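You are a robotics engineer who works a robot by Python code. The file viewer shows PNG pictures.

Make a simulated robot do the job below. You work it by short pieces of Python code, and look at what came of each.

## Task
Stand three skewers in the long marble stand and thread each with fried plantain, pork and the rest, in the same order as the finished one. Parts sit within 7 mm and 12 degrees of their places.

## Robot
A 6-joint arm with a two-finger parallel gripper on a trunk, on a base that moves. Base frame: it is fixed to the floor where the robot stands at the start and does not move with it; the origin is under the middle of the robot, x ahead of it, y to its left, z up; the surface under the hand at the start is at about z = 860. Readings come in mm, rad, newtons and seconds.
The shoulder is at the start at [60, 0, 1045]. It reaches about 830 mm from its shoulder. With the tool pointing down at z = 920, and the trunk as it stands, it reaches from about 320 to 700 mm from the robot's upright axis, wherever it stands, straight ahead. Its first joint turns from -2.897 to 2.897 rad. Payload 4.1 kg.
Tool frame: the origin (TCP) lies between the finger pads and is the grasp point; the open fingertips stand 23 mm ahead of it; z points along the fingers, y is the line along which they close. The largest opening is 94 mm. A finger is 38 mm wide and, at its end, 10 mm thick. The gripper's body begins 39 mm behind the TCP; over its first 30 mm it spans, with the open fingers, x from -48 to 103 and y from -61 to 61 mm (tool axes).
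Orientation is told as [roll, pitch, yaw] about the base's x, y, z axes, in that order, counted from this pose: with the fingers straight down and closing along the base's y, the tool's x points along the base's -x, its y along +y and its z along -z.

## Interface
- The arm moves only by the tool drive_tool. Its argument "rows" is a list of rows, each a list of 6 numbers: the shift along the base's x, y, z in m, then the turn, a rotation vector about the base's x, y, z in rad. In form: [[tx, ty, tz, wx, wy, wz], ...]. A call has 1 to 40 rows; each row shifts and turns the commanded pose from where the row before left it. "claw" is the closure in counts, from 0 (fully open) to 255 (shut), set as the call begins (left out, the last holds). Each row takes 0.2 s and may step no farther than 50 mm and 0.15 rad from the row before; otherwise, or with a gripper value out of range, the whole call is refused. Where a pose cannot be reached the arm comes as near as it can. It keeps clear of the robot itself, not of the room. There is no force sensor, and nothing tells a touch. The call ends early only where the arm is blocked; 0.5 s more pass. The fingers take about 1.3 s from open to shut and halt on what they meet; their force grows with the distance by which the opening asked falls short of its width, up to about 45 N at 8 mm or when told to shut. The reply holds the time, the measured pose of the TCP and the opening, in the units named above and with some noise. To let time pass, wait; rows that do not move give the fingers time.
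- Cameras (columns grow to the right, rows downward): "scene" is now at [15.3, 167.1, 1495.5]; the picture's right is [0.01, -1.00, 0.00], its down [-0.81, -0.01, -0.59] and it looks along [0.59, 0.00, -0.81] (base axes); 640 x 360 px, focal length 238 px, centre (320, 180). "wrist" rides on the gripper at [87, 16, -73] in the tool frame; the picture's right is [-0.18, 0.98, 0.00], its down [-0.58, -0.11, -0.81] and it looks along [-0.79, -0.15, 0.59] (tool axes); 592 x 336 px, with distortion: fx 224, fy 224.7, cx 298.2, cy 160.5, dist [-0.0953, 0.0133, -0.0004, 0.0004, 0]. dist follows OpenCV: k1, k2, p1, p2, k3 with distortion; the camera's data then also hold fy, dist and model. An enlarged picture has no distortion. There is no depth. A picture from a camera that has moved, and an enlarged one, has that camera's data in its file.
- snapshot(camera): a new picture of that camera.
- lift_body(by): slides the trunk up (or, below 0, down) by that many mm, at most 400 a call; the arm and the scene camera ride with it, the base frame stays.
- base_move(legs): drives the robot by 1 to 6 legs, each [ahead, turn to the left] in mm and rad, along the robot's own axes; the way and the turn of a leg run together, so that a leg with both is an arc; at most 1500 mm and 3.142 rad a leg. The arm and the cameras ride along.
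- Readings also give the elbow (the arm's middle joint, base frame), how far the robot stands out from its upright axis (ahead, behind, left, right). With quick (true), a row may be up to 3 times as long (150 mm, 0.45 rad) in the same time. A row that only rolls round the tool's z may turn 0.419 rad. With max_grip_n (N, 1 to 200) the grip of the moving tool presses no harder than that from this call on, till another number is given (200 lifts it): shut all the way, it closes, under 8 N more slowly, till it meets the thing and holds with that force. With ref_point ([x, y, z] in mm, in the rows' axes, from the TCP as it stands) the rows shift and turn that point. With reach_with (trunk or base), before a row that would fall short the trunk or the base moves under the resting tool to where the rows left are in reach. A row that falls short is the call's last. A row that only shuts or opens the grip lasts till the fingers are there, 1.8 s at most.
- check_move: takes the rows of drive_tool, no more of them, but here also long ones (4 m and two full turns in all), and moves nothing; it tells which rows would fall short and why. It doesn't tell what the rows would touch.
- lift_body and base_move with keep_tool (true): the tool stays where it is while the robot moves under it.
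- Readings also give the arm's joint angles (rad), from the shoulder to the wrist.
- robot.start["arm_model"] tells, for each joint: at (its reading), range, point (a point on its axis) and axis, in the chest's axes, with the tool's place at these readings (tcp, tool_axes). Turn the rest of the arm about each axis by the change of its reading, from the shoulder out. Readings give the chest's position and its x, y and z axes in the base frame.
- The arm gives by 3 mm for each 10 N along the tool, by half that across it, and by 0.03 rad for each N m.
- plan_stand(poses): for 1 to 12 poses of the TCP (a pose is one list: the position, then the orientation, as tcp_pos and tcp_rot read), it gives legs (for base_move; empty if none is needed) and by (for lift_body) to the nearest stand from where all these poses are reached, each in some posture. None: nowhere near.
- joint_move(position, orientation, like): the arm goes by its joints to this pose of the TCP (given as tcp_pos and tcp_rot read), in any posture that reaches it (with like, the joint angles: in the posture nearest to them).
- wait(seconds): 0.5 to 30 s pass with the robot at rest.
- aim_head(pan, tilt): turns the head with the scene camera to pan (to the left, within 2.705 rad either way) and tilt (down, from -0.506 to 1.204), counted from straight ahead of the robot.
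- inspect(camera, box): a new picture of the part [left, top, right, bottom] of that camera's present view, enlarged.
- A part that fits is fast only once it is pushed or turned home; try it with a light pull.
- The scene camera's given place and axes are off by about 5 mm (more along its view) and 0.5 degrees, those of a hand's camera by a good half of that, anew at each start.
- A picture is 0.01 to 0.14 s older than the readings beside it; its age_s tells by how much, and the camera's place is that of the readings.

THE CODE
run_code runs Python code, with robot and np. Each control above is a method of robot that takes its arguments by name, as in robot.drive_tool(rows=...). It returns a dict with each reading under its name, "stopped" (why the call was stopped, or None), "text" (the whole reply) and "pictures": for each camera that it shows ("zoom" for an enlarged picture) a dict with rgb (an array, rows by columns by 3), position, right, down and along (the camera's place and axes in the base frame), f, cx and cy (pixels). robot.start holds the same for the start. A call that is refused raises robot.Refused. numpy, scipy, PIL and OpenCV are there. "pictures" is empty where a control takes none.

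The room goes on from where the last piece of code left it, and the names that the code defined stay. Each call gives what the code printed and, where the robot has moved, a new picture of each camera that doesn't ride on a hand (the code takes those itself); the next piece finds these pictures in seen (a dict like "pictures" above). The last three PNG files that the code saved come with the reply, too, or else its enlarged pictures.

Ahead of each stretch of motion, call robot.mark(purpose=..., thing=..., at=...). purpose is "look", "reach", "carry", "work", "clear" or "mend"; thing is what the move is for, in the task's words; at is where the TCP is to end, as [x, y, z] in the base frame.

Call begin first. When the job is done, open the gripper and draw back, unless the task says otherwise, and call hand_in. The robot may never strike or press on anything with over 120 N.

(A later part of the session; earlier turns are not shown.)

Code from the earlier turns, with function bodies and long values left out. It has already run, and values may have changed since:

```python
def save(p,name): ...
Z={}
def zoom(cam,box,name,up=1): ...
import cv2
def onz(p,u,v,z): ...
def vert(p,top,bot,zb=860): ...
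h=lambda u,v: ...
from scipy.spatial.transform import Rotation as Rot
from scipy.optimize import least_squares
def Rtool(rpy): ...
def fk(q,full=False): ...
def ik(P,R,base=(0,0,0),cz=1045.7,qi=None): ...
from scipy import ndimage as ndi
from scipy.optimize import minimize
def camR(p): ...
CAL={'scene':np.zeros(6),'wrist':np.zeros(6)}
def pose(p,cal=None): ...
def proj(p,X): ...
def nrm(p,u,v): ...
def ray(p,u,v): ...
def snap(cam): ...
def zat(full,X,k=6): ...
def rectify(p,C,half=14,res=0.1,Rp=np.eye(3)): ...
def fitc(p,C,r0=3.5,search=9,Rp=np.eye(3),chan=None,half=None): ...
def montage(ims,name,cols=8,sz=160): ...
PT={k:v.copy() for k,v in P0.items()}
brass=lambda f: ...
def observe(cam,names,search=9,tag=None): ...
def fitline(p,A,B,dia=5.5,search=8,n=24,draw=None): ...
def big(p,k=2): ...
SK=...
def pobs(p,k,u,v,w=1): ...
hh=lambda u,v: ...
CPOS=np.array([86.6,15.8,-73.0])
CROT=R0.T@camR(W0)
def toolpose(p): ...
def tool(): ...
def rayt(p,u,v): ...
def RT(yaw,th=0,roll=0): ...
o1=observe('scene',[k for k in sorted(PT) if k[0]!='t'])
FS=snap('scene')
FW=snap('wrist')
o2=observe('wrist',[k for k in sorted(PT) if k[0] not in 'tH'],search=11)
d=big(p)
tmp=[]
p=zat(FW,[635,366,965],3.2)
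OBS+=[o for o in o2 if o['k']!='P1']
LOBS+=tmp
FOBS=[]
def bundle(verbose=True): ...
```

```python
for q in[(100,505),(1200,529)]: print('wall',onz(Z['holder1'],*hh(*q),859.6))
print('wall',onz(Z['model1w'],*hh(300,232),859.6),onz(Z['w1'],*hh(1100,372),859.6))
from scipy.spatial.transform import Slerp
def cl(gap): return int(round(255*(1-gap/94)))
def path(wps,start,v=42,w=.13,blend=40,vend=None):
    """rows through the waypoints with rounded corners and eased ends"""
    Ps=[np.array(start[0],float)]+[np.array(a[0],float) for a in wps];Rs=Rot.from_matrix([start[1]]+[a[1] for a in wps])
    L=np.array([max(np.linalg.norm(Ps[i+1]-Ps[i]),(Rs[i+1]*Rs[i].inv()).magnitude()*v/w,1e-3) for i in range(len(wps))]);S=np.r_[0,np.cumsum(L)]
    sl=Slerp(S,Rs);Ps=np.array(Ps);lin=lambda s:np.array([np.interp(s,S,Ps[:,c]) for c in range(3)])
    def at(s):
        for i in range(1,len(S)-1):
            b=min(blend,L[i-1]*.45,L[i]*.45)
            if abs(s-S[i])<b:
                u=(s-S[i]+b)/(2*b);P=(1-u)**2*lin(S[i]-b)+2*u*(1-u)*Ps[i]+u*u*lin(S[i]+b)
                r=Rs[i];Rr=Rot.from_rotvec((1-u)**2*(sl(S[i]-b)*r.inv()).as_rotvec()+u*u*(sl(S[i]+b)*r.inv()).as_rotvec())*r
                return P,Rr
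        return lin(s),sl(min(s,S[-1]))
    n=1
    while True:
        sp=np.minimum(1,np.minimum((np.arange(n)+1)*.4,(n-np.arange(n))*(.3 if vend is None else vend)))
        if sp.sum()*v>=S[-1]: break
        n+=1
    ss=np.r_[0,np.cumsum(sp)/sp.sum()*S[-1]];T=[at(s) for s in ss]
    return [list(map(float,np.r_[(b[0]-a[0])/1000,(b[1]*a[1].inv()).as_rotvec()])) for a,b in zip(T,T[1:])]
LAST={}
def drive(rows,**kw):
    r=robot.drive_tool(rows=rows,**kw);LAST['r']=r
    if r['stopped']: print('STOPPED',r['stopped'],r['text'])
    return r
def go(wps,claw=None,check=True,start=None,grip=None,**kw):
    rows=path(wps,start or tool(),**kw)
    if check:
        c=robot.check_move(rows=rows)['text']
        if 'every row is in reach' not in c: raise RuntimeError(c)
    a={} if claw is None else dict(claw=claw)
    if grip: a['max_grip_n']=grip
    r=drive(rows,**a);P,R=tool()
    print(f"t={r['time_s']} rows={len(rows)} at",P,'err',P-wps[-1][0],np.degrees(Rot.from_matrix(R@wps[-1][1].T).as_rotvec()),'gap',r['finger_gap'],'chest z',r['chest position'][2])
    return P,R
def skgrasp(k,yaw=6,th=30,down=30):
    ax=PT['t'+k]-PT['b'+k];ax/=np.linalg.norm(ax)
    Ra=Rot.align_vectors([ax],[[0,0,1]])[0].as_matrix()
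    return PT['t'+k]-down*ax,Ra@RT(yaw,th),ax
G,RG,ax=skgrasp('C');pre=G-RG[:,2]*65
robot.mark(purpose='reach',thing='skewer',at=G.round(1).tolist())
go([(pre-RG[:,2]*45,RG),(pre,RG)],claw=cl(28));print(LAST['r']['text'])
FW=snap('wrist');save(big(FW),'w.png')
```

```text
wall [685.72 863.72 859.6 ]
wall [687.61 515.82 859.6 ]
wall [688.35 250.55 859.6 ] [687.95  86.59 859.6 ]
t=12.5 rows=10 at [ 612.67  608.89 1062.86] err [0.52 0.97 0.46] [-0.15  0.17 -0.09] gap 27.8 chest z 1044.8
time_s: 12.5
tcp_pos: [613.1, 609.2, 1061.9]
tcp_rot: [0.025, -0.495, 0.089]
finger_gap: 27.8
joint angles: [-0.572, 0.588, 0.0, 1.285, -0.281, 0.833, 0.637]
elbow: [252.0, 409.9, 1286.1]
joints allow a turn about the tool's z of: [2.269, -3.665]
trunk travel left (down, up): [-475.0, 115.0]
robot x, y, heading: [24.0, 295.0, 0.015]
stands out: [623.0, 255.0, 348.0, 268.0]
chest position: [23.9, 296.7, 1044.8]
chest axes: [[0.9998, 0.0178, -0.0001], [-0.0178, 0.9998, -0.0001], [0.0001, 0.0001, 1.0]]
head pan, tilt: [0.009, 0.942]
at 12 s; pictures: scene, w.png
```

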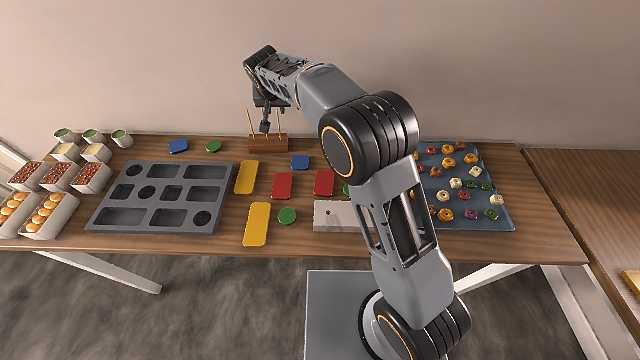

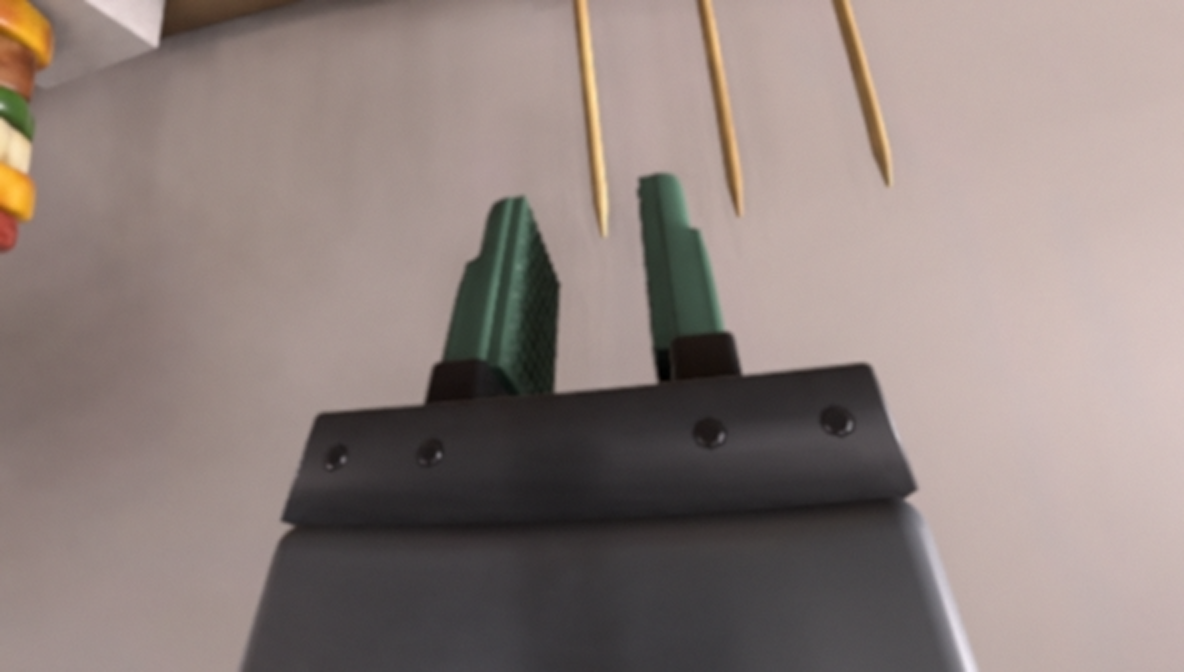

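```python
def fittip(full,tip,ax,search=5,k=6,length=22):
    """tip of a skewer: the silhouette's end"""
    p=zat(full,tip-ax*6,k)
    if p is None: return None,None
    o,R=pose(p);v=(tip-o)/np.linalg.norm(tip-o);e=np.cross(ax,v);e/=np.linalg.norm(e);u=np.cross(v,e);u*=np.sign(u@ax)
    Rp=np.c_[u,e,v];half=search+9;res=.05;im=rectify(p,tip,half,res,Rp);f=ndi.gaussian_filter(im.astype(float),(1,1,0));n=f.shape[0];c=(n-1)/2
    fs=abs(u@ax)
    # template: cone 1.3 mm wide at the end, 5 mm wide 12 mm below
    t=np.linspace(.6,9,22);wd=np.minimum(.65+t/fs*(1.85/12),2.5);th=np.linspace(.3,np.pi-.3,7)
    ei=np.r_[t,t,.6-.6*np.sin(th)]/res;ej=np.r_[wd,-wd,.65*np.cos(th)]/res;ni=np.r_[0*t,0*t,-np.sin(th)];nj=np.r_[1+0*t,-1+0*t,np.cos(th)];wt=np.r_[np.ones(44),2.5*np.ones(7)]
    g=[np.gradient(ndi.gaussian_filter(f[...,ch],3)) for ch in range(3)]
    def sc(i,j):
        ii=np.asarray(i)[...,None]+ei;jj=np.asarray(j)[...,None]+ej
        m=sum((ndi.map_coordinates(a,[ii,jj],order=1)*ni+ndi.map_coordinates(b,[ii,jj],order=1)*nj)**2 for a,b in g)
        return (m**.3*wt).sum(-1)/wt.sum()
    s=np.arange(-search,search+.01,.15)/res+c;I,J=np.meshgrid(s,s,indexing='ij');S=sc(I,J);q=S.argmax();x0=np.array([I.flat[q],J.flat[q]])
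    x=minimize(lambda x:-sc(x[:1],x[1:])[0],x0,method='Nelder-Mead',options=dict(initial_simplex=x0+np.r_[np.zeros((1,2)),2*np.eye(2)],xatol=.05)).x
    X=tip-(x[0]-c)*res*u-(x[1]-c)*res*e;vv=im.copy()
    for a,b in zip(ei,ej): cv2.circle(vv,(int(round(x[1]+b)),int(round(x[0]+a))),2,(0,255,255),-1)
    ob=pobs(p,'?',*proj(p,X)[0]);ob['X']=X;ob['s']=sc(x[:1],x[1:])[0];return ob,vv
def skobs(full,keys,rng=(.25,.85),k=2.5,tips=True,search=4):
    ims=[];T=[];L=[]
    for key in keys:
        a,b=PT['b'+key],PT['t'+key];ax=(b-a)/np.linalg.norm(b-a)
        if tips:
            ob,v=fittip(full,b,ax,search)
            if ob: ob['k']='t'+key;T.append(ob);ims.append(('t'+key,v));print('tip',key,ob['X']-b,round(ob['s'],2))
        p=zat(full,a+(b-a)*np.mean(rng),k)
        if p is None: continue
        d=big(p);l=fitline(p,a+(b-a)*rng[0],a+(b-a)*rng[1],5.0,search=search,draw=d)
        if l:
            l['k']=key;L.append(l);print('line',key,round(l['w'],2),l['off'],round(l['s'],2));u=int(np.clip(proj(p,a+(b-a)*np.mean(rng))[0][0]*2,335,d.shape[1]-335));ims.append(('l'+key,d[:670,u-335:u+335]))
    if ims: montage(ims,'sk_'+full['cam']+'.png',cols=3,sz=400)
    return T,L
T,L=skobs(FW,'ABC',rng=(.5,.86))
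o1=observe('scene',[k for k in sorted(PT) if k[0] not in 'tb'],search=3)
```

```text
tip A [0.06 0.43 0.91] 3.98
line A 4.91 [0.36 0.36] 1.71
tip B [0.23 0.66 1.2 ] 4.09
line B 4.95 [0.57 0.58] 1.67
tip C [0.38 0.92 1.06] 3.91
line C 4.91 [0.81 0.87] 2.0
at 12 s; pictures: sk_wrist.png, scene_m.png
```

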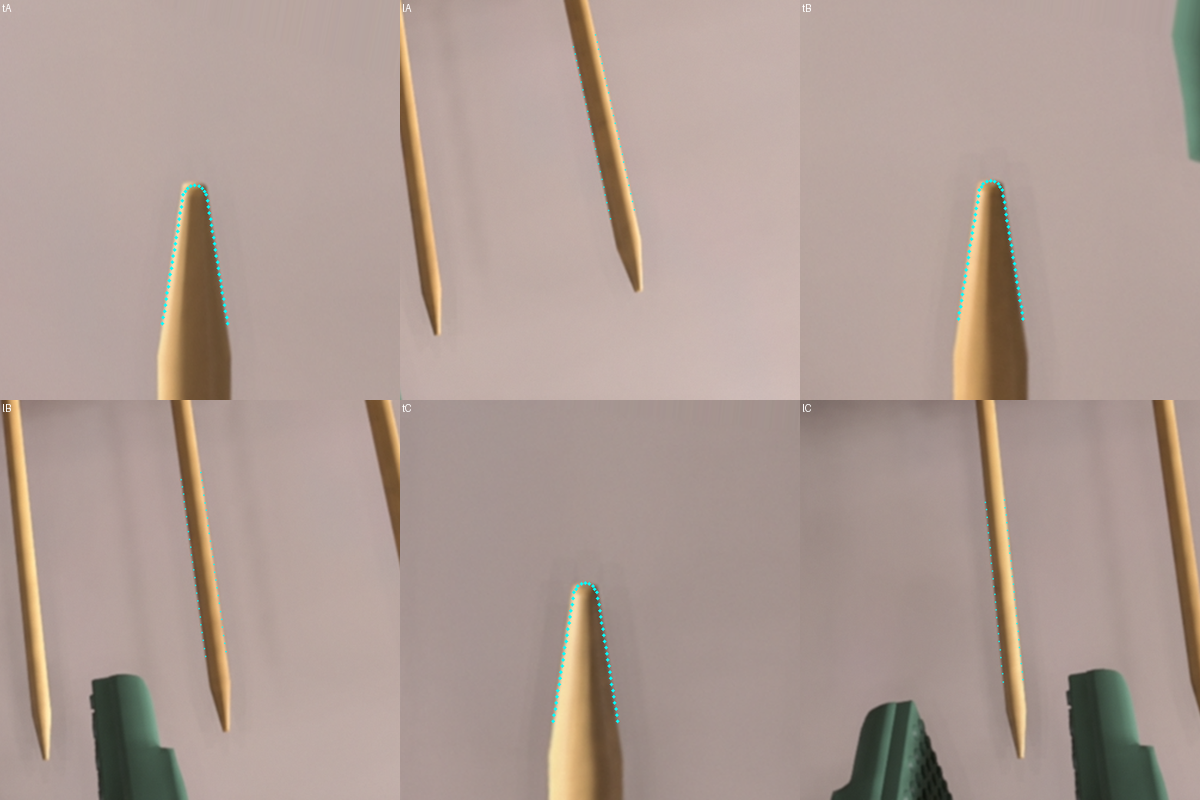

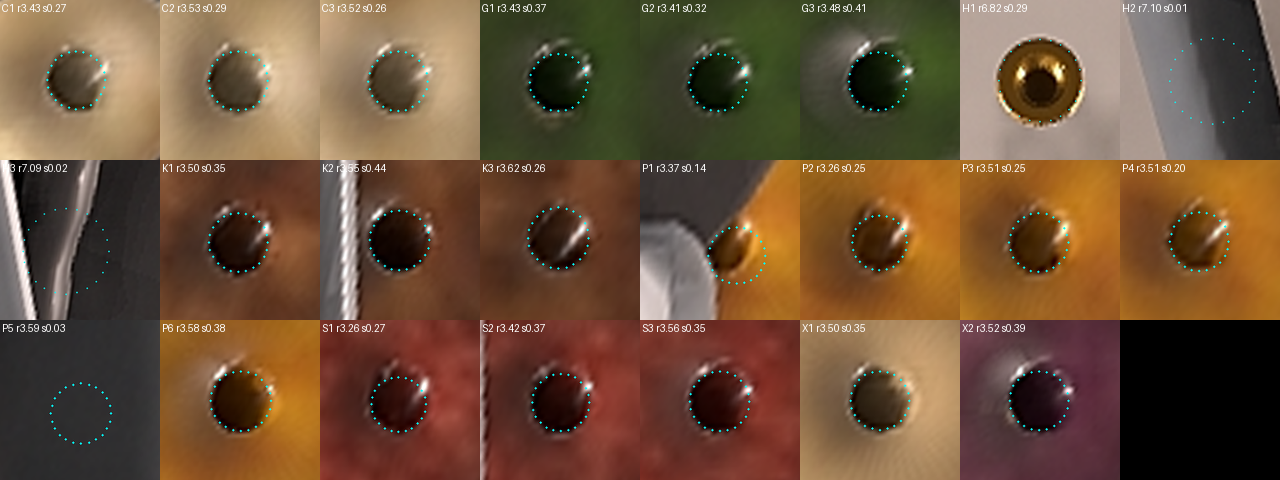

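```python
OBS+=T;LOBS+=L
for o in o1: o['w']=min(1,(o['s']/.35)**2)
OBS+=[o for o in o1 if o['s']>.19]
bundle('Htb')
G,RG,ax=skgrasp('C')
go([(G,RG)],v=25)
FW=snap('wrist');P,R=toolpose(FW);print('skewer in tool',R.T@(PT['tC']-P),R.T@(PT['bC']-P))
T,L=skobs(FW,'ABC',rng=(.45,.75),k=2)
save(big(FW),'w.png')
```

```text
cal [-0.56  2.92 -4.34 -2.45  5.42 -6.63  0.31 -0.82 -1.73  0.88  4.24  4.48] 
sd  [0.5  1.42 1.01 2.33 0.62 0.26 0.2  0.62 0.84 2.15 0.6  0.48] fg [18.46  0.87 22.24]
rms 0.15612337772763554 worst [('P4', 5, np.float64(0.76)), ('C3', 5, np.float64(0.41)), ('C1', 5, np.float64(0.36)), ('S1', 5, np.float64(0.35)), ('S1', 6, np.float64(0.31)), ('G3', 5, np.float64(0.26))] lines 0.13349068430312627 fing 0.04247946519273427
H1 [351.11 445.39 901.12] [1.13 0.31 1.12]
H2 [351.44 360.44 900.8 ] [1.14 0.3  1.11]
H3 [351.72 275.48 900.75] [1.14 0.3  1.1 ]
bA [629.7 705.1 900. ] [1.29 0.56 0.1 ]
bB [635.11 660.58 900.  ] [1.31 0.41 0.1 ]
bC [638.8  615.74 900.  ] [1.31 0.29 0.1 ]
tA [ 627.12  701.67 1036.8 ] [0.92 0.39 0.52]
tB [ 639.22  657.62 1036.7 ] [0.93 0.28 0.5 ]
tC [ 642.69  612.82 1036.82] [0.94 0.22 0.52]
tM [ 622.24  363.89 1036.19] [1.06 0.27 0.61]
t=13.8 rows=5 at [ 643.21  612.94 1006.43] err [ 1.37 -0.52 -0.41] [ 0.01  0.04 -0.03] gap 27.8 chest z 1044.8
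skewer in tool [-14.02   0.68 -26.96] [54.35  0.63 91.65]
tip A [ 0.9  -1.04  0.04] 4.7
line A 4.94 [-1.16 -1.18] 1.71
tip B [ 0.69 -1.12 -4.03] 3.07
line B 4.9 [-0.75 -0.8 ] 1.65
tip C [ 0.24 -0.81 -4.01] 1.74
line C 4.76 [-0.23 -0.4 ] 1.94
at 14 s; pictures: scene, sk_wrist.png, w.png
```

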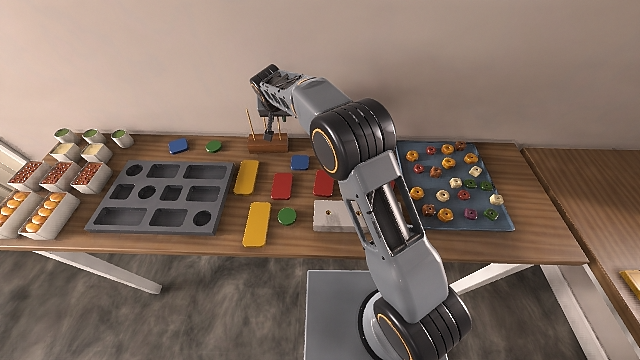

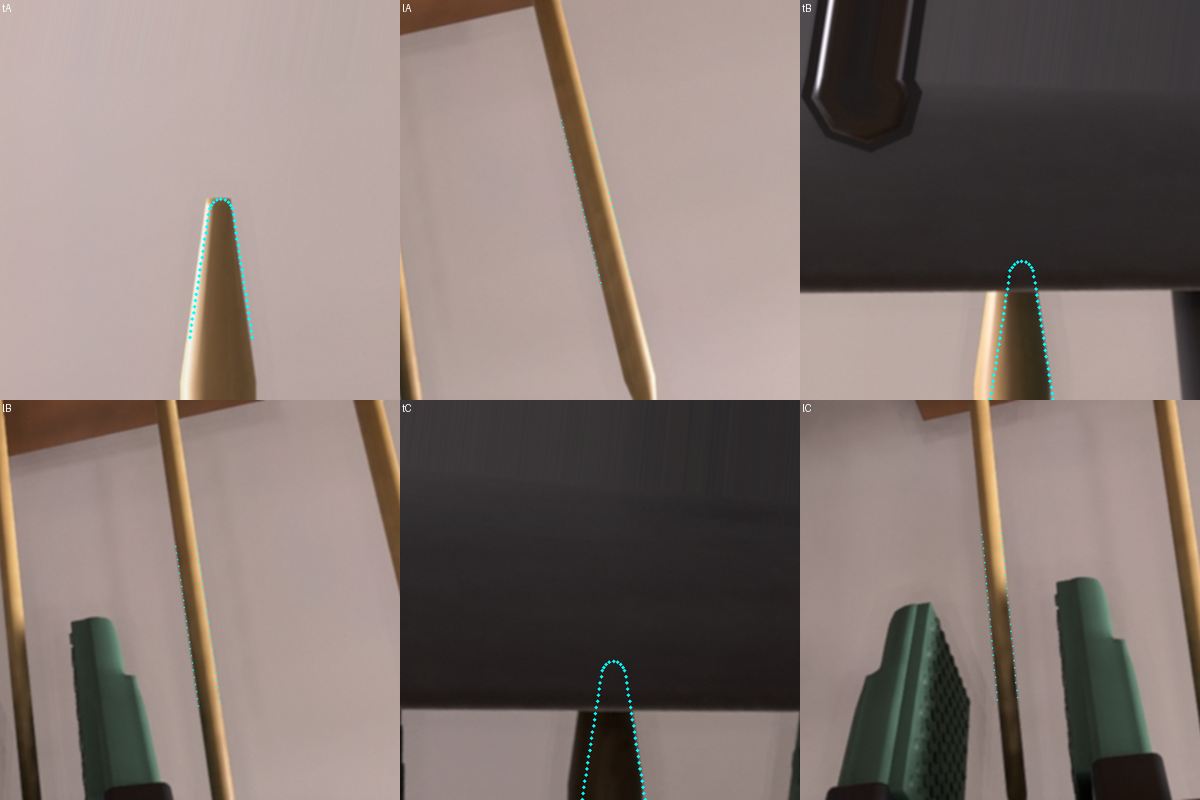

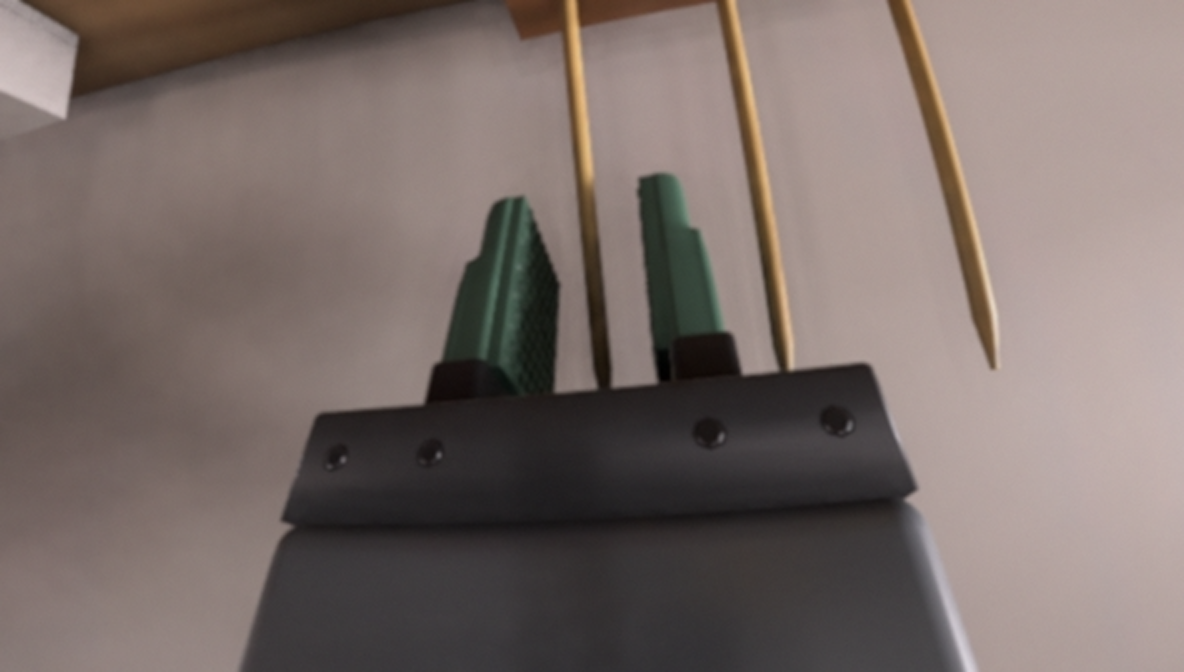

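```python
OBS+=[t for t in T if t['k']=='tA'];LOBS+=L
bundle('Htb')
P,R=tool();print('skewer in tool',R.T@(PT['tC']-P),R.T@(PT['bC']-P))
pre_t,pre_b=PT['tC'].copy(),PT['bC'].copy()
r=drive([[0]*6],claw=255,max_grip_n=40);print(r['finger_gap'],r['time_s'])
P,R=tool();HT=R.T@(pre_t-P);HA=R.T@(pre_t-pre_b);HA/=np.linalg.norm(HA);print(P,HT,HA)
ax=R@HA
robot.mark(purpose='carry',thing='skewer',at=[351,445,1006])
go([(P+ax*56,R)],v=25)
FS=snap('scene');p=zat(FS,[640,615,945]);save(big(p),'d.png');Z['t']=p
FW=snap('wrist');save(big(FW),'w.png')
```

```text
cal [-1.43  5.19 -2.79  2.61  7.3  -7.04  0.54 -1.81 -0.51 -5.44  2.82  4.12] 
sd  [0.49 1.42 1.01 2.28 0.59 0.25 0.2  0.62 0.84 2.03 0.58 0.47] fg [18.34  0.38 22.14]
rms 0.17545808016740957 worst [('P4', 5, np.float64(0.87)), ('tA', -1, np.float64(0.58)), ('tA', -1, np.float64(0.4)), ('C1', 5, np.float64(0.4)), ('tA', -1, np.float64(0.29)), ('tB', -1, np.float64(0.28))] lines 0.4579083215252524 fing 0.10556566693335867
H1 [353.46 445.01 899.71] [1.1  0.3  1.12]
H2 [353.65 360.01 899.65] [1.11 0.3  1.12]
H3 [353.81 275.03 899.86] [1.11 0.3  1.1 ]
bA [632.85 704.94 900.  ] [1.21 0.57 0.1 ]
bB [638.13 660.27 900.  ] [1.29 0.41 0.1 ]
bC [641.87 615.5  900.  ] [1.23 0.26 0.1 ]
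tA [ 629.48  701.74 1036.18] [0.9  0.33 0.54]
tB [ 641.71  657.77 1036.06] [0.9 0.3 0.5]
tC [ 644.96  612.7  1036.3 ] [0.9  0.22 0.52]
tM [ 623.53  363.42 1036.61] [1.04 0.26 0.61]
skewer in tool [-15.75   0.31 -25.45] [51.68  0.07 93.08]
3.9 15.0
[ 643.31  613.34 1006.03] [-15.82  -0.08 -25.88] [-0.49  0.   -0.87]
t=16.5 rows=5 at [ 643.46  613.06 1061.65] err [-1.11  0.87 -0.35] [-0.05  0.09 -0.08] gap 3.9 chest z 1044.8
at 16 s; pictures: scene, d.png, w.png
```

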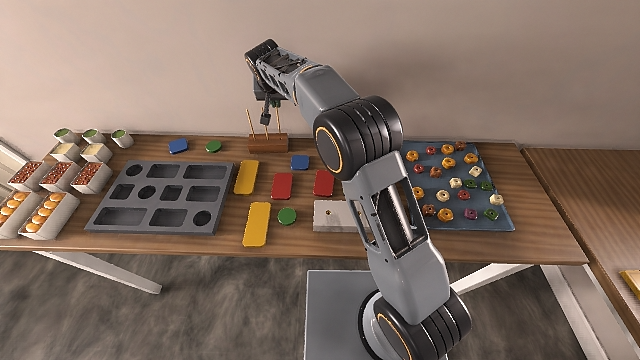

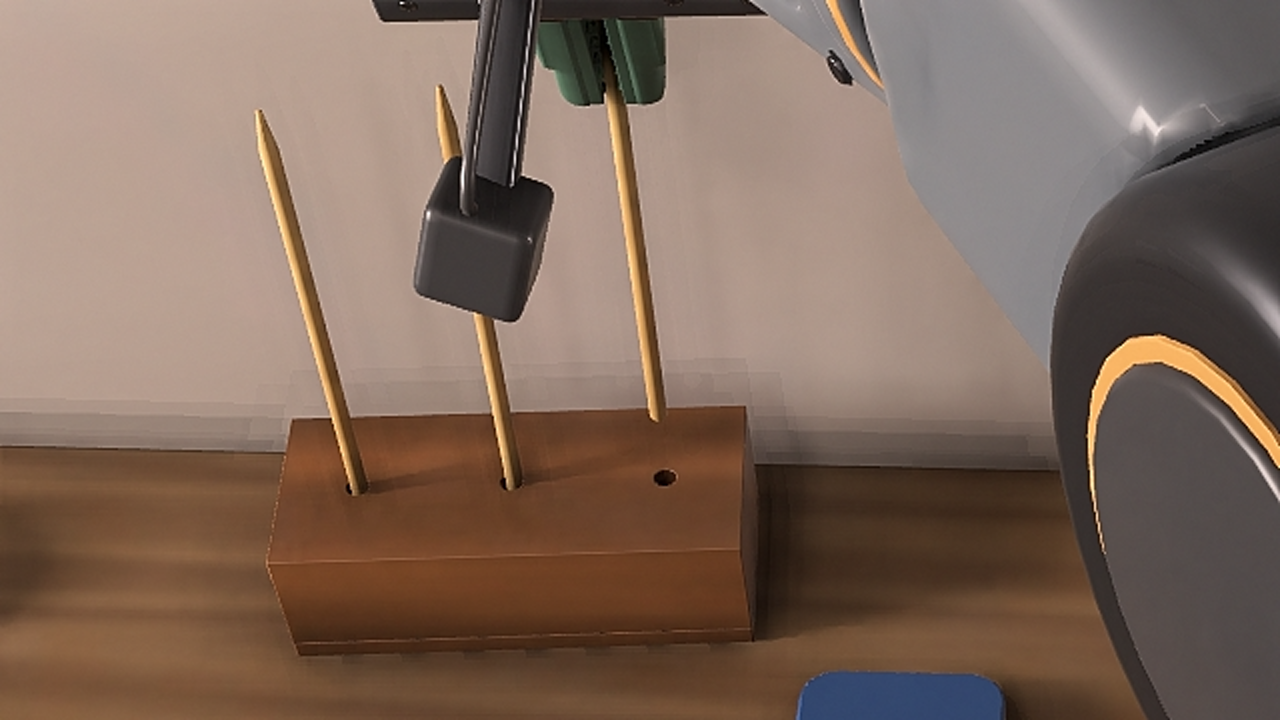

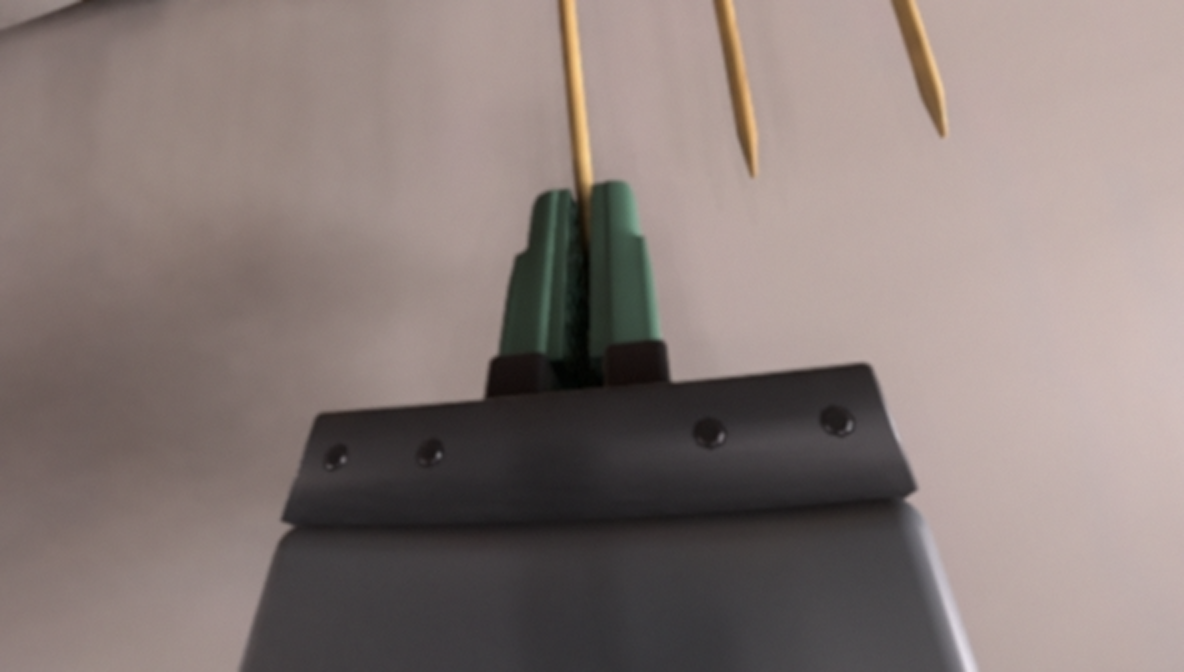

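```python
def fittip(full,tip,ax,search=5,k=6,p=None,r0=.8,r1=2.5,Lc=12.,Lt=9):
    p=p or zat(full,tip-ax*4,k)
    if p is None: return None,None
    o,R=pose(p);v=(tip-o)/np.linalg.norm(tip-o);e=np.cross(ax,v);e/=np.linalg.norm(e);u=np.cross(v,e);u*=np.sign(u@ax)
    Rp=np.c_[u,e,v];half=search+10;res=.05;im=rectify(p,tip,half,res,Rp);f=im.astype(float);n=f.shape[0];c=(n-1)/2
    fs=abs(u@ax);se=abs(v@ax)
    t=np.linspace(.2,Lt*fs,22);wd=np.minimum(r0+t/fs*((r1-r0)/Lc),r1);th=np.linspace(.5,np.pi-.5,7)
    ei=np.r_[t,t,-r0*se*np.sin(th)]/res;ej=np.r_[wd,-wd,r0*np.cos(th)]/res
    nn=np.c_[-np.sin(th),se*np.cos(th)];nn/=np.linalg.norm(nn,axis=1)[:,None]
    ni=np.r_[0*t,0*t,nn[:,0]];nj=np.r_[1+0*t,-1+0*t,nn[:,1]];wt=np.r_[np.ones(44),3*np.ones(7)]
    g=[np.gradient(ndi.gaussian_filter(f[...,ch],3)) for ch in range(3)]
    def sc(i,j):
        ii=np.asarray(i)[...,None]+ei;jj=np.asarray(j)[...,None]+ej
        m=sum((ndi.map_coordinates(a,[ii,jj],order=1)*ni+ndi.map_coordinates(b,[ii,jj],order=1)*nj)**2 for a,b in g)
        return (m**.3*wt).sum(-1)/wt.sum()
    s=np.arange(-search,search+.01,.12)/res+c;I,J=np.meshgrid(s,s,indexing='ij');S=sc(I,J);q=S.argmax();x0=np.array([I.flat[q],J.flat[q]])
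    x=minimize(lambda x:-sc(x[:1],x[1:])[0],x0,method='Nelder-Mead',options=dict(initial_simplex=x0+np.r_[np.zeros((1,2)),2*np.eye(2)],xatol=.05)).x
    X=tip-(x[0]-c)*res*u-(x[1]-c)*res*e;vv=im.copy()
    for a,b in zip(ei,ej): cv2.circle(vv,(int(round(x[1]+b)),int(round(x[0]+a))),2,(0,255,255),-1)
    ob=pobs(p,'?',*proj(p,X)[0]);ob['X']=X;ob['s']=sc(x[:1],x[1:])[0];return ob,vv
OBS=[o for o in OBS if not(o['k'][0]=='t' and 's' not in o)]
ims=[];up=np.array([0,0,1.])
for nm,ks in[('holder0','ABC'),('holder1','ABC'),('holder1w','AB'),('model0','M'),('model1w','M')]:
    for k in ks:
        ob,v=fittip(None,PT['t'+k],up,2.5,p=Z[nm]);ob['k']='t'+k;ob['w']=.7;OBS.append(ob);ims.append((nm+k,v));print(nm,k,ob['X']-PT['t'+k])
T,L=skobs(FW,'AB',rng=(.6,.88));OBS+=T;LOBS+=L
bundle('Htb')
P,R=toolpose(FW)
for Ln in(165,):
    ob,v=fittip(FS,P+R@(HT-HA*Ln),-R@HA,6,r0=2.5,r1=2.5);ims.append(('end',v));o,d=ray(Z['t'],*proj(Z['t'],ob['X'])[0]);o=R.T@(o-P);d=R.T@d
    s=np.linalg.lstsq(np.c_[-HA,-d],o-HT,rcond=None)[0];print('length',s[0],'miss',HT-HA*s[0]-(o+d*s[1]))
montage(ims,'m.png',cols=6,sz=213)
```

```text
holder0 A [-0.49 -0.77 -1.56]
holder0 B [-0.79 -0.7  -1.83]
holder0 C [-0.84 -0.69 -1.83]
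holder1 A [ 0.17 -0.05  0.19]
holder1 B [ 0.13 -0.16  0.1 ]
holder1 C [ 0.11 -0.1   0.11]
holder1w A [ 0.08 -0.52 -0.78]
holder1w B [-0.55 -0.77 -2.25]
model0 M [-1.21 -0.56 -1.86]
model1w M [ 0.9  -0.33  1.8 ]
tip A [-0.59  0.2  -0.87] 4.28
line A 5.0 [0.56 0.55] 1.83
tip B [-0.47  0.23 -0.91] 4.25
line B 5.0 [0.46 0.37] 1.64
cal [-0.5   6.74 -2.84  4.65  5.76 -6.94  0.29 -2.39 -0.87 -7.11  4.53  4.64] 
sd  [0.52 1.52 1.03 2.45 0.64 0.3  0.2  0.63 0.86 2.21 0.57 0.52] fg [18.48  0.57 22.65]
rms 0.4946422148414424 worst [('tM', -1, np.float64(3.69)), ('tB', -1, np.float64(1.55)), ('tA', -1, np.float64(1.29)), ('tC', -1, np.float64(1.04)), ('tC', -1, np.float64(0.9)), ('tB', -1, np.float64(0.83))] lines 0.6922365680571687 fing 0.1116122284875729
H1 [353.15 445.14 899.91] [1.14 0.31 1.15]
H2 [353.49 360.18 899.61] [1.14 0.3  1.13]
H3 [353.79 275.21 899.58] [1.14 0.31 1.11]
bA [631.9  704.97 900.  ] [1.25 0.56 0.1 ]
bB [637.14 660.36 900.  ] [1.34 0.4  0.1 ]
bC [640.91 615.62 900.  ] [1.29 0.26 0.1 ]
tA [ 628.5   701.7  1035.83] [0.98 0.37 0.54]
tB [ 640.74  657.85 1035.23] [1.02 0.31 0.61]
tC [ 644.12  612.79 1036.2 ] [1.01 0.22 0.54]
tM [ 624.41  363.26 1038.16] [1.45 0.32 0.82]
length 166.47166486307964 miss [ 0.1   1.   -0.06]
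at 16 s; pictures: sk_wrist.png, m.png
```

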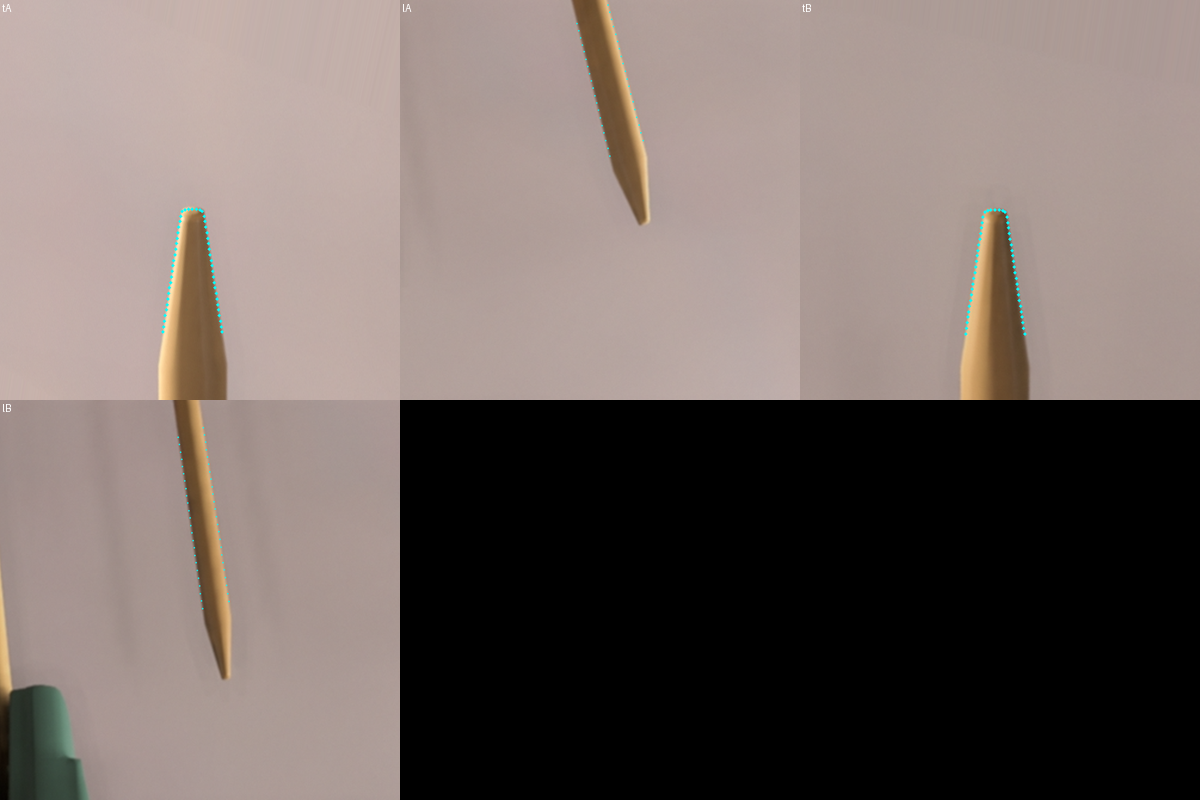

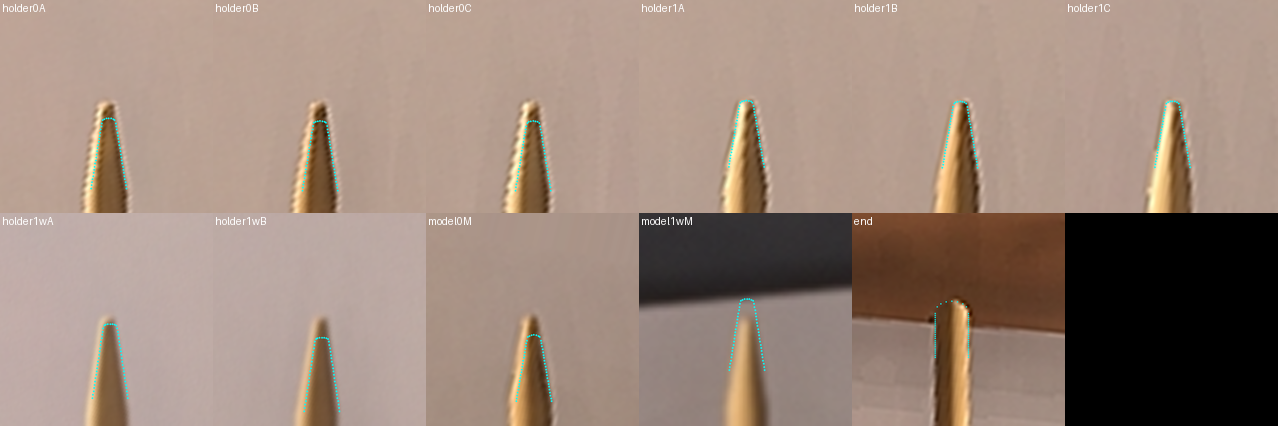

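```python
OBS=[o for o in OBS if not(o['k'][0]=='t' and o.get('w')==.7)]
for nm,k,q in [('holder0','A',(266,98)),('holder0','B',(450,73)),('holder0','C',(622,67)),('model0','M',(601,40)),('holder1','A',(441,170)),('holder1','B',(622,145)),('holder1','C',(799,141)),('holder1w','A',(843,543)),('holder1w','B',(576,590)),('model1w','M',(575.5,551))]:
    p=Z[nm];o,d=ray(p,*hh(*q));X=o+d*np.linalg.norm(PT['t'+k]-o);u=up-d*(up@d);u/=np.linalg.norm(u);X=X-u*.4*abs(d[2])
    OBS.append(pobs(p,'t'+k,*proj(p,X)[0],w=.7))
vk=lambda o:(o['cam'],)+tuple(np.round(o['position'],1))
print(sorted(set(vk(o) for o in OBS+LOBS)))
np.set_printoptions(precision=4)
for i in range(3):
    p=snap('wrist');print(p['position'],p['along'],p['age_s'],snap('scene')['position'])
print(FW['position'],FW['along'])
np.set_printoptions(precision=2)
bundle('t')
for o in OBS:
    if o['k'][0]=='t':
        oo,R=pose(o);d=R@np.r_[o['n'],1];d/=np.linalg.norm(d);X=PT[o['k']];print(o['k'],vk(o),oo+d*((X-oo)@d)-X)
```

```text
[('scene', np.float64(15.3), np.float64(167.1), np.float64(1495.5)), ('scene', np.float64(35.8), np.float64(464.0), np.float64(1495.5)), ('scene', np.float64(36.7), np.float64(464.0), np.float64(1495.4)), ('wrist', np.float64(301.8), np.float64(111.4), np.float64(1198.5)), ('wrist', np.float64(323.0), np.float64(413.7), np.float64(1197.8)), ('wrist', np.float64(500.8), np.float64(612.7), np.float64(1086.3)), ('wrist', np.float64(531.3), np.float64(616.6), np.float64(1029.7)), ('wrist', np.float64(531.6), np.float64(616.9), np.float64(1085.1))]
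[ 531.6  616.9 1085.1] [ 0.9881 -0.0451 -0.1469] 0.04 [  36.6  464.1 1495.4]
[ 531.6  616.9 1085.1] [ 0.9881 -0.0451 -0.1469] 0.04 [  36.6  464.1 1495.4]
[ 531.6  616.9 1085.1] [ 0.9881 -0.0451 -0.1469] 0.04 [  36.6  464.1 1495.4]
[ 531.6  616.9 1085.1] [ 0.9881 -0.0451 -0.1469]
cal [-0.92  4.7  -2.97  1.11  6.45 -7.01  0.45 -1.81 -0.62 -3.61  3.46  3.9 ] 
sd  [0.51 1.41 0.96 2.28 0.62 0.27 0.2  0.6  0.81 2.05 0.55 0.49] fg [18.39  0.49 22.45]
rms 0.20640416610205614 worst [('tA', -1, np.float64(0.98)), ('P4', 5, np.float64(0.82)), ('tB', -1, np.float64(0.56)), ('tA', -1, np.float64(0.48)), ('C1', 5, np.float64(0.39)), ('tC', -1, np.float64(0.39))] lines 0.8170140224943339 fing 0.083022185091842
tA [ 628.28  701.4  1035.99] [0.91 0.34 0.52]
tB [ 640.61  657.67 1035.77] [0.94 0.29 0.55]
tC [ 644.07  612.72 1036.25] [0.93 0.23 0.51]
tM [ 623.27  363.6  1035.85] [1.25 0.3  0.74]
tA ('wrist', np.float64(500.8), np.float64(612.7), np.float64(1086.3)) [-0.06  0.14  0.11]
tB ('wrist', np.float64(500.8), np.float64(612.7), np.float64(1086.3)) [0.09 0.07 0.33]
tC ('wrist', np.float64(500.8), np.float64(612.7), np.float64(1086.3)) [0.02 0.16 0.05]
tA ('wrist', np.float64(531.3), np.float64(616.6), np.float64(1029.7)) [ 0.65 -0.77  0.07]
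tA ('wrist', np.float64(531.6), np.float64(616.9), np.float64(1085.1)) [-0.27  0.   -0.54]
tB ('wrist', np.float64(531.6), np.float64(616.9), np.float64(1085.1)) [-0.26  0.1  -0.51]
tA ('scene', np.float64(15.3), np.float64(167.1), np.float64(1495.5)) [0.01 0.   0.01]
tB ('scene', np.float64(15.3), np.float64(167.1), np.float64(1495.5)) [-0.02 -0.06 -0.09]
tC ('scene', np.float64(15.3), np.float64(167.1), np.float64(1495.5)) [-0.14 -0.16 -0.35]
tM ('scene', np.float64(15.3), np.float64(167.1), np.float64(1495.5)) [-0.07 -0.04 -0.1 ]
tA ('scene', np.float64(35.8), np.float64(464.0), np.float64(1495.5)) [ 0.22 -0.    0.29]
tB ('scene', np.float64(35.8), np.float64(464.0), np.float64(1495.5)) [ 0.22 -0.17  0.22]
tC ('scene', np.float64(35.8), np.float64(464.0), np.float64(1495.5)) [-0.  -0.3 -0.1]
tA ('wrist', np.float64(323.0), np.float64(413.7), np.float64(1197.8)) [-0.02  0.1   0.13]
tB ('wrist', np.float64(323.0), np.float64(413.7), np.float64(1197.8)) [ 0.07 -0.11 -0.03]
tM ('wrist', np.float64(323.0), np.float64(413.7), np.float64(1197.8)) [0.02 0.02 0.04]
at 16 s; pictures: none, as the robot has not moved
```

```python
for nm in('holder1','t'):
    p=Z[nm]
    for k,rg in(('A',(.2,.85)),('B',(.1,.4))):
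        a,b=PT['b'+k],PT['t'+k];l=fitline(p,a+(b-a)*rg[0],a+(b-a)*rg[1],5.0,search=3);print(nm,k,l['off'])
ra=[rectify(Z[nm],[636,660,900],75,.25) for nm in('holder1','t')]
g=[cv2.cvtColor(a,cv2.COLOR_RGB2GRAY).astype(np.float32)[340:470] for a in ra]
M=np.eye(2,3,dtype=np.float32);print(cv2.findTransformECC(g[0],g[1],M,cv2.MOTION_EUCLIDEAN)[1]*[1,1,.25])
save(np.hstack(ra),'d.png')
for l in LOBS:
    oo,R=pose(l);n=R@np.cross(np.r_[l['ns'][0],1],np.r_[l['ns'][1],1]);n/=np.linalg.norm(n);a,b=PT['b'+l['k']],PT['t'+l['k']]
    print(l['k'],l['cam'],l['position'],n,np.array([(oo-(a+(b-a)*t))@n for t in(.3,.85)]))
```

```text
holder1 A [-0.05 -0.05]
holder1 B [-0.1  -0.18]
t A [-0.6 -0.6]
t B [-0.65 -0.76]
[[ 1.   -0.    0.66]
 [ 0.    1.    0.09]]
A scene [  15.3  167.1 1495.5] [ 0.65 -0.76 -0.  ] [-0.05 -0.08]
B scene [  15.3  167.1 1495.5] [ 0.6  -0.8  -0.03] [-0.05 -0.06]
C scene [  15.3  167.1 1495.5] [ 0.56 -0.83 -0.03] [-0.06 -0.08]
A scene [  35.8  464.  1495.5] [ 0.36 -0.93 -0.01] [0.04 0.03]
B scene [  35.8  464.  1495.5] [ 0.28 -0.96 -0.03] [0.11 0.29]
C scene [  35.8  464.  1495.5] [ 0.22 -0.98 -0.03] [0.17 0.21]
A wrist [ 323.   413.7 1197.8] [ 0.68 -0.73 -0.  ] [-0.    0.04]
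B wrist [ 323.   413.7 1197.8] [ 0.6  -0.8  -0.03] [0.04 0.06]
A wrist [ 500.8  612.7 1086.3] [ 0.56 -0.83 -0.01] [-0.17 -0.18]
B wrist [ 500.8  612.7 1086.3] [ 0.29 -0.96 -0.03] [-0.15 -0.06]
C wrist [ 500.8  612.7 1086.3] [-0.01 -1.   -0.02] [-0.11 -0.11]
A wrist [ 531.3  616.6 1029.7] [ 0.65 -0.76 -0.  ] [0.77 0.82]
B wrist [ 531.3  616.6 1029.7] [ 0.34 -0.94 -0.03] [0.43 0.61]
C wrist [ 531.3  616.6 1029.7] [-0.04 -1.   -0.02] [0.01 0.31]
A wrist [ 531.6  616.9 1085.1] [ 0.65 -0.76 -0.  ] [-0.21 -0.19]
B wrist [ 531.6  616.9 1085.1] [ 0.33 -0.94 -0.03] [-0.33 -0.19]
at 16 s; pictures: d.png
```

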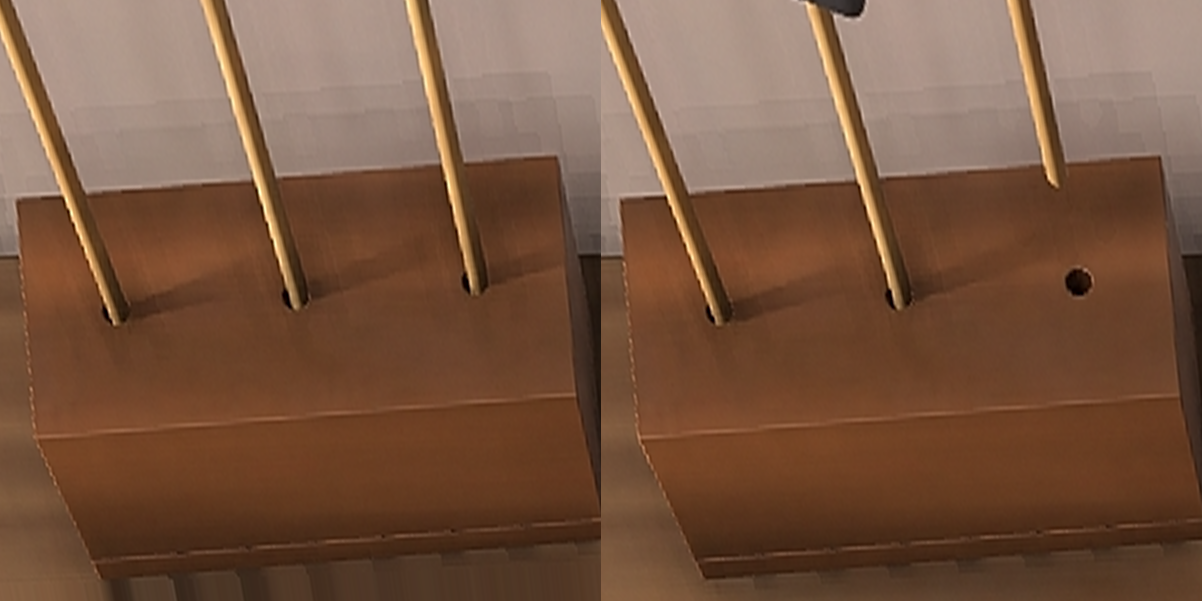

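```python
o1=observe('scene',['H1','K1','S2','P6','X1','G3','G1'],search=2)
for o in o1:
    for q in OBS:
        if q['k']==o['k'] and q['cam']=='scene' and q['position'][1]>300:
            oo,R=pose(q);d=R@np.r_[q['n'],1];X=oo+d*(PT[o['k']][2]-oo[2])/d[2];print(o['k'],q['view'],o['X']-X,(o['n']-q['n'])*1e3)
np.set_printoptions(precision=4)
for p in(Z['holder1'],[q for q in OBS if q['view']==6][0],Z['t']): print(p['position'],p['right'],p['along'])
np.set_printoptions(precision=2)
```

```text
H1 4 [-0.02  0.1   0.  ] [0.01 0.5 ]
H1 6 [0.1  0.12 0.  ] [-0.03 -0.16]
K1 4 [-0.03  0.17  0.  ] [0.27 0.25]
K1 6 [0.08 0.08 0.  ] [-0.04 -0.07]
S2 4 [-0.16  0.06  0.  ] [0.38 0.35]
S2 6 [0.13 0.14 0.  ] [-0.12 -0.12]
P6 4 [0.05 0.09 0.  ] [0.35 0.39]
P6 6 [0.17 0.09 0.  ] [-0.1  -0.24]
X1 4 [0.01 0.13 0.  ] [0.32 0.34]
X1 6 [ 0.16  0.13 -0.  ] [-0.14 -0.19]
G3 6 [ 0.04  0.07 -0.  ] [-0.02 -0.06]
G1 6 [0.08 0.11 0.  ] [-0.09 -0.08]
[  35.8  464.  1495.5] [ 0.0256 -0.9997  0.0001] [ 0.5886  0.015  -0.8083]
[  36.7  464.  1495.4] [ 0.0256 -0.9997  0.0001] [ 0.5881  0.015  -0.8086]
[  36.6  464.1 1495.4] [ 0.0256 -0.9997  0.0001] [ 0.5882  0.015  -0.8086]
at 16 s; pictures: scene_m.png
```

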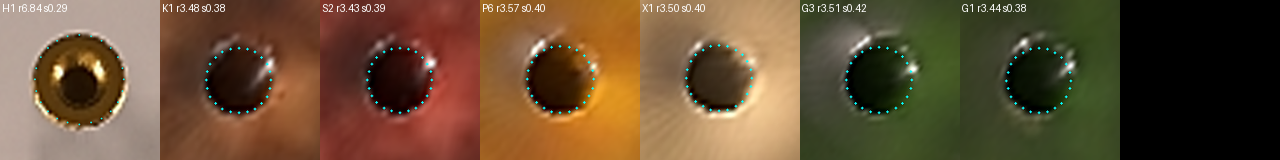

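```python
print(LAST['r']['tcp_pos'],list(LAST['r']['pictures']))
OBS=[o for o in OBS if vk(o)!=('wrist',531.6,616.9,1085.1)];LOBS=[o for o in LOBS if vk(o)!=('wrist',531.6,616.9,1085.1)]
P,R=tool();EST={'P':P-np.array([0.0,.8,-.4]),'R':R};CMD={'P':EST['P'].copy(),'R':R.copy()};LOG=[]
def rawsnap(cam):
    p=robot.snapshot(camera=cam)['pictures'][cam];p['cam']=cam;return p
def fixw(p):
    if p['cam']=='wrist':
        Rc=EST['R']@CROT;p['position']=EST['P']+EST['R']@CPOS;p['right'],p['down'],p['along']=Rc.T
    return p
def snap(cam): return fixw(rawsnap(cam))
_zat=zat
def zat(full,X,k=6):
    p=_zat(full,X,k);return None if p is None else fixw(p)
def tool(): return EST['P'].copy(),EST['R'].copy()
def drive(rows,K=None,**kw):
    r=robot.drive_tool(rows=rows,**kw);LAST['r']=r
    if r['stopped']: print('STOPPED',r['stopped'],r['text'])
    a=np.array(rows,float);dR=np.eye(3)
    for w in a[:,3:]: dR=Rot.from_rotvec(w).as_matrix()@dR
    d=a[:,:3].sum(0)*1000
    for S_ in(EST,CMD): S_['P']=S_['P']+d;S_['R']=dR@S_['R']
    Pm,Rm=toolpose(rawsnap('wrist'));Pr=np.array(r['tcp_pos']);Rr=Rtool(r['tcp_rot'])
    rv=lambda A,B:Rot.from_matrix(A@B.T).as_rotvec()
    LOG.append(dict(t=r['time_s'],cmd=CMD['P'].copy(),R=CMD['R'].copy(),cam=Pm-CMD['P'],read=Pr-CMD['P'],camr=rv(Rm,CMD['R']),readr=rv(Rr,CMD['R']),q=r['joint angles']))
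    print('  vs est: cam',Pm-EST['P'],'read',Pr-EST['P'],'rot(mrad)',rv(Rm,EST['R'])*1e3,rv(Rr,EST['R'])*1e3)
    if K is None: K=.45 if np.linalg.norm(d)>120 else .2
    EST['P']=EST['P']+K*(Pm-EST['P']);EST['R']=Rot.from_rotvec(min(1,K*1.5)*rv(Rm,EST['R'])).as_matrix()@EST['R']
    return r
def go(wps,claw=None,check=True,grip=None,K=None,pre=[],post=[],**kw):
    rows=pre+path(wps,tool(),**kw)+post
    if check:
        c=robot.check_move(rows=rows)['text']
        if 'every row is in reach' not in c: raise RuntimeError(c)
    a={} if claw is None else dict(claw=claw)
    if grip: a['max_grip_n']=grip
    r=drive(rows,K=K,**a);P,R=tool()
    print(f"t={r['time_s']} rows={len(rows)} at",P,'gap',r['finger_gap'],'chest z',r['chest position'][2])
    return P,R
HT=HT+np.array([-.9,0,.5]);HT[1]=0;HA[1]=0;HA/=np.linalg.norm(HA);SL=166.
def skpose(Hh,zb,yaw=90):
    R=RT(yaw,30);R=Rot.align_vectors([[0,0,1]],[R@HA])[0].as_matrix()@R
    return np.r_[Hh[:2],zb]-R@(HT-HA*SL),R
P1,R1=skpose(PT['H1'],930);P2,_=skpose(PT['H1'],908)
go([(P1,R1),(P2,R1)],blend=15);print(LAST['r']['joint angles'])
FS=snap('scene');p=zat(FS,[353,445,945]);save(big(p),'d.png');Z['t']=p
FW=snap('wrist');save(big(FW),'w.png')
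```

```text
[643.6, 611.7, 1063.4] []
  vs est: cam [-1.02 -2.61 -0.67] read [-0.93 -1.47 -0.18] rot(mrad) [2.28 1.21 3.22] [3.76 2.61 1.69]
t=19.9 rows=14 at [ 352.28  441.9  1043.37] gap 3.9 chest z 1044.8
[-0.187, -0.192, 0.0, 2.365, 0.637, 0.96, -1.737]
at 20 s; pictures: scene, d.png, w.png
```

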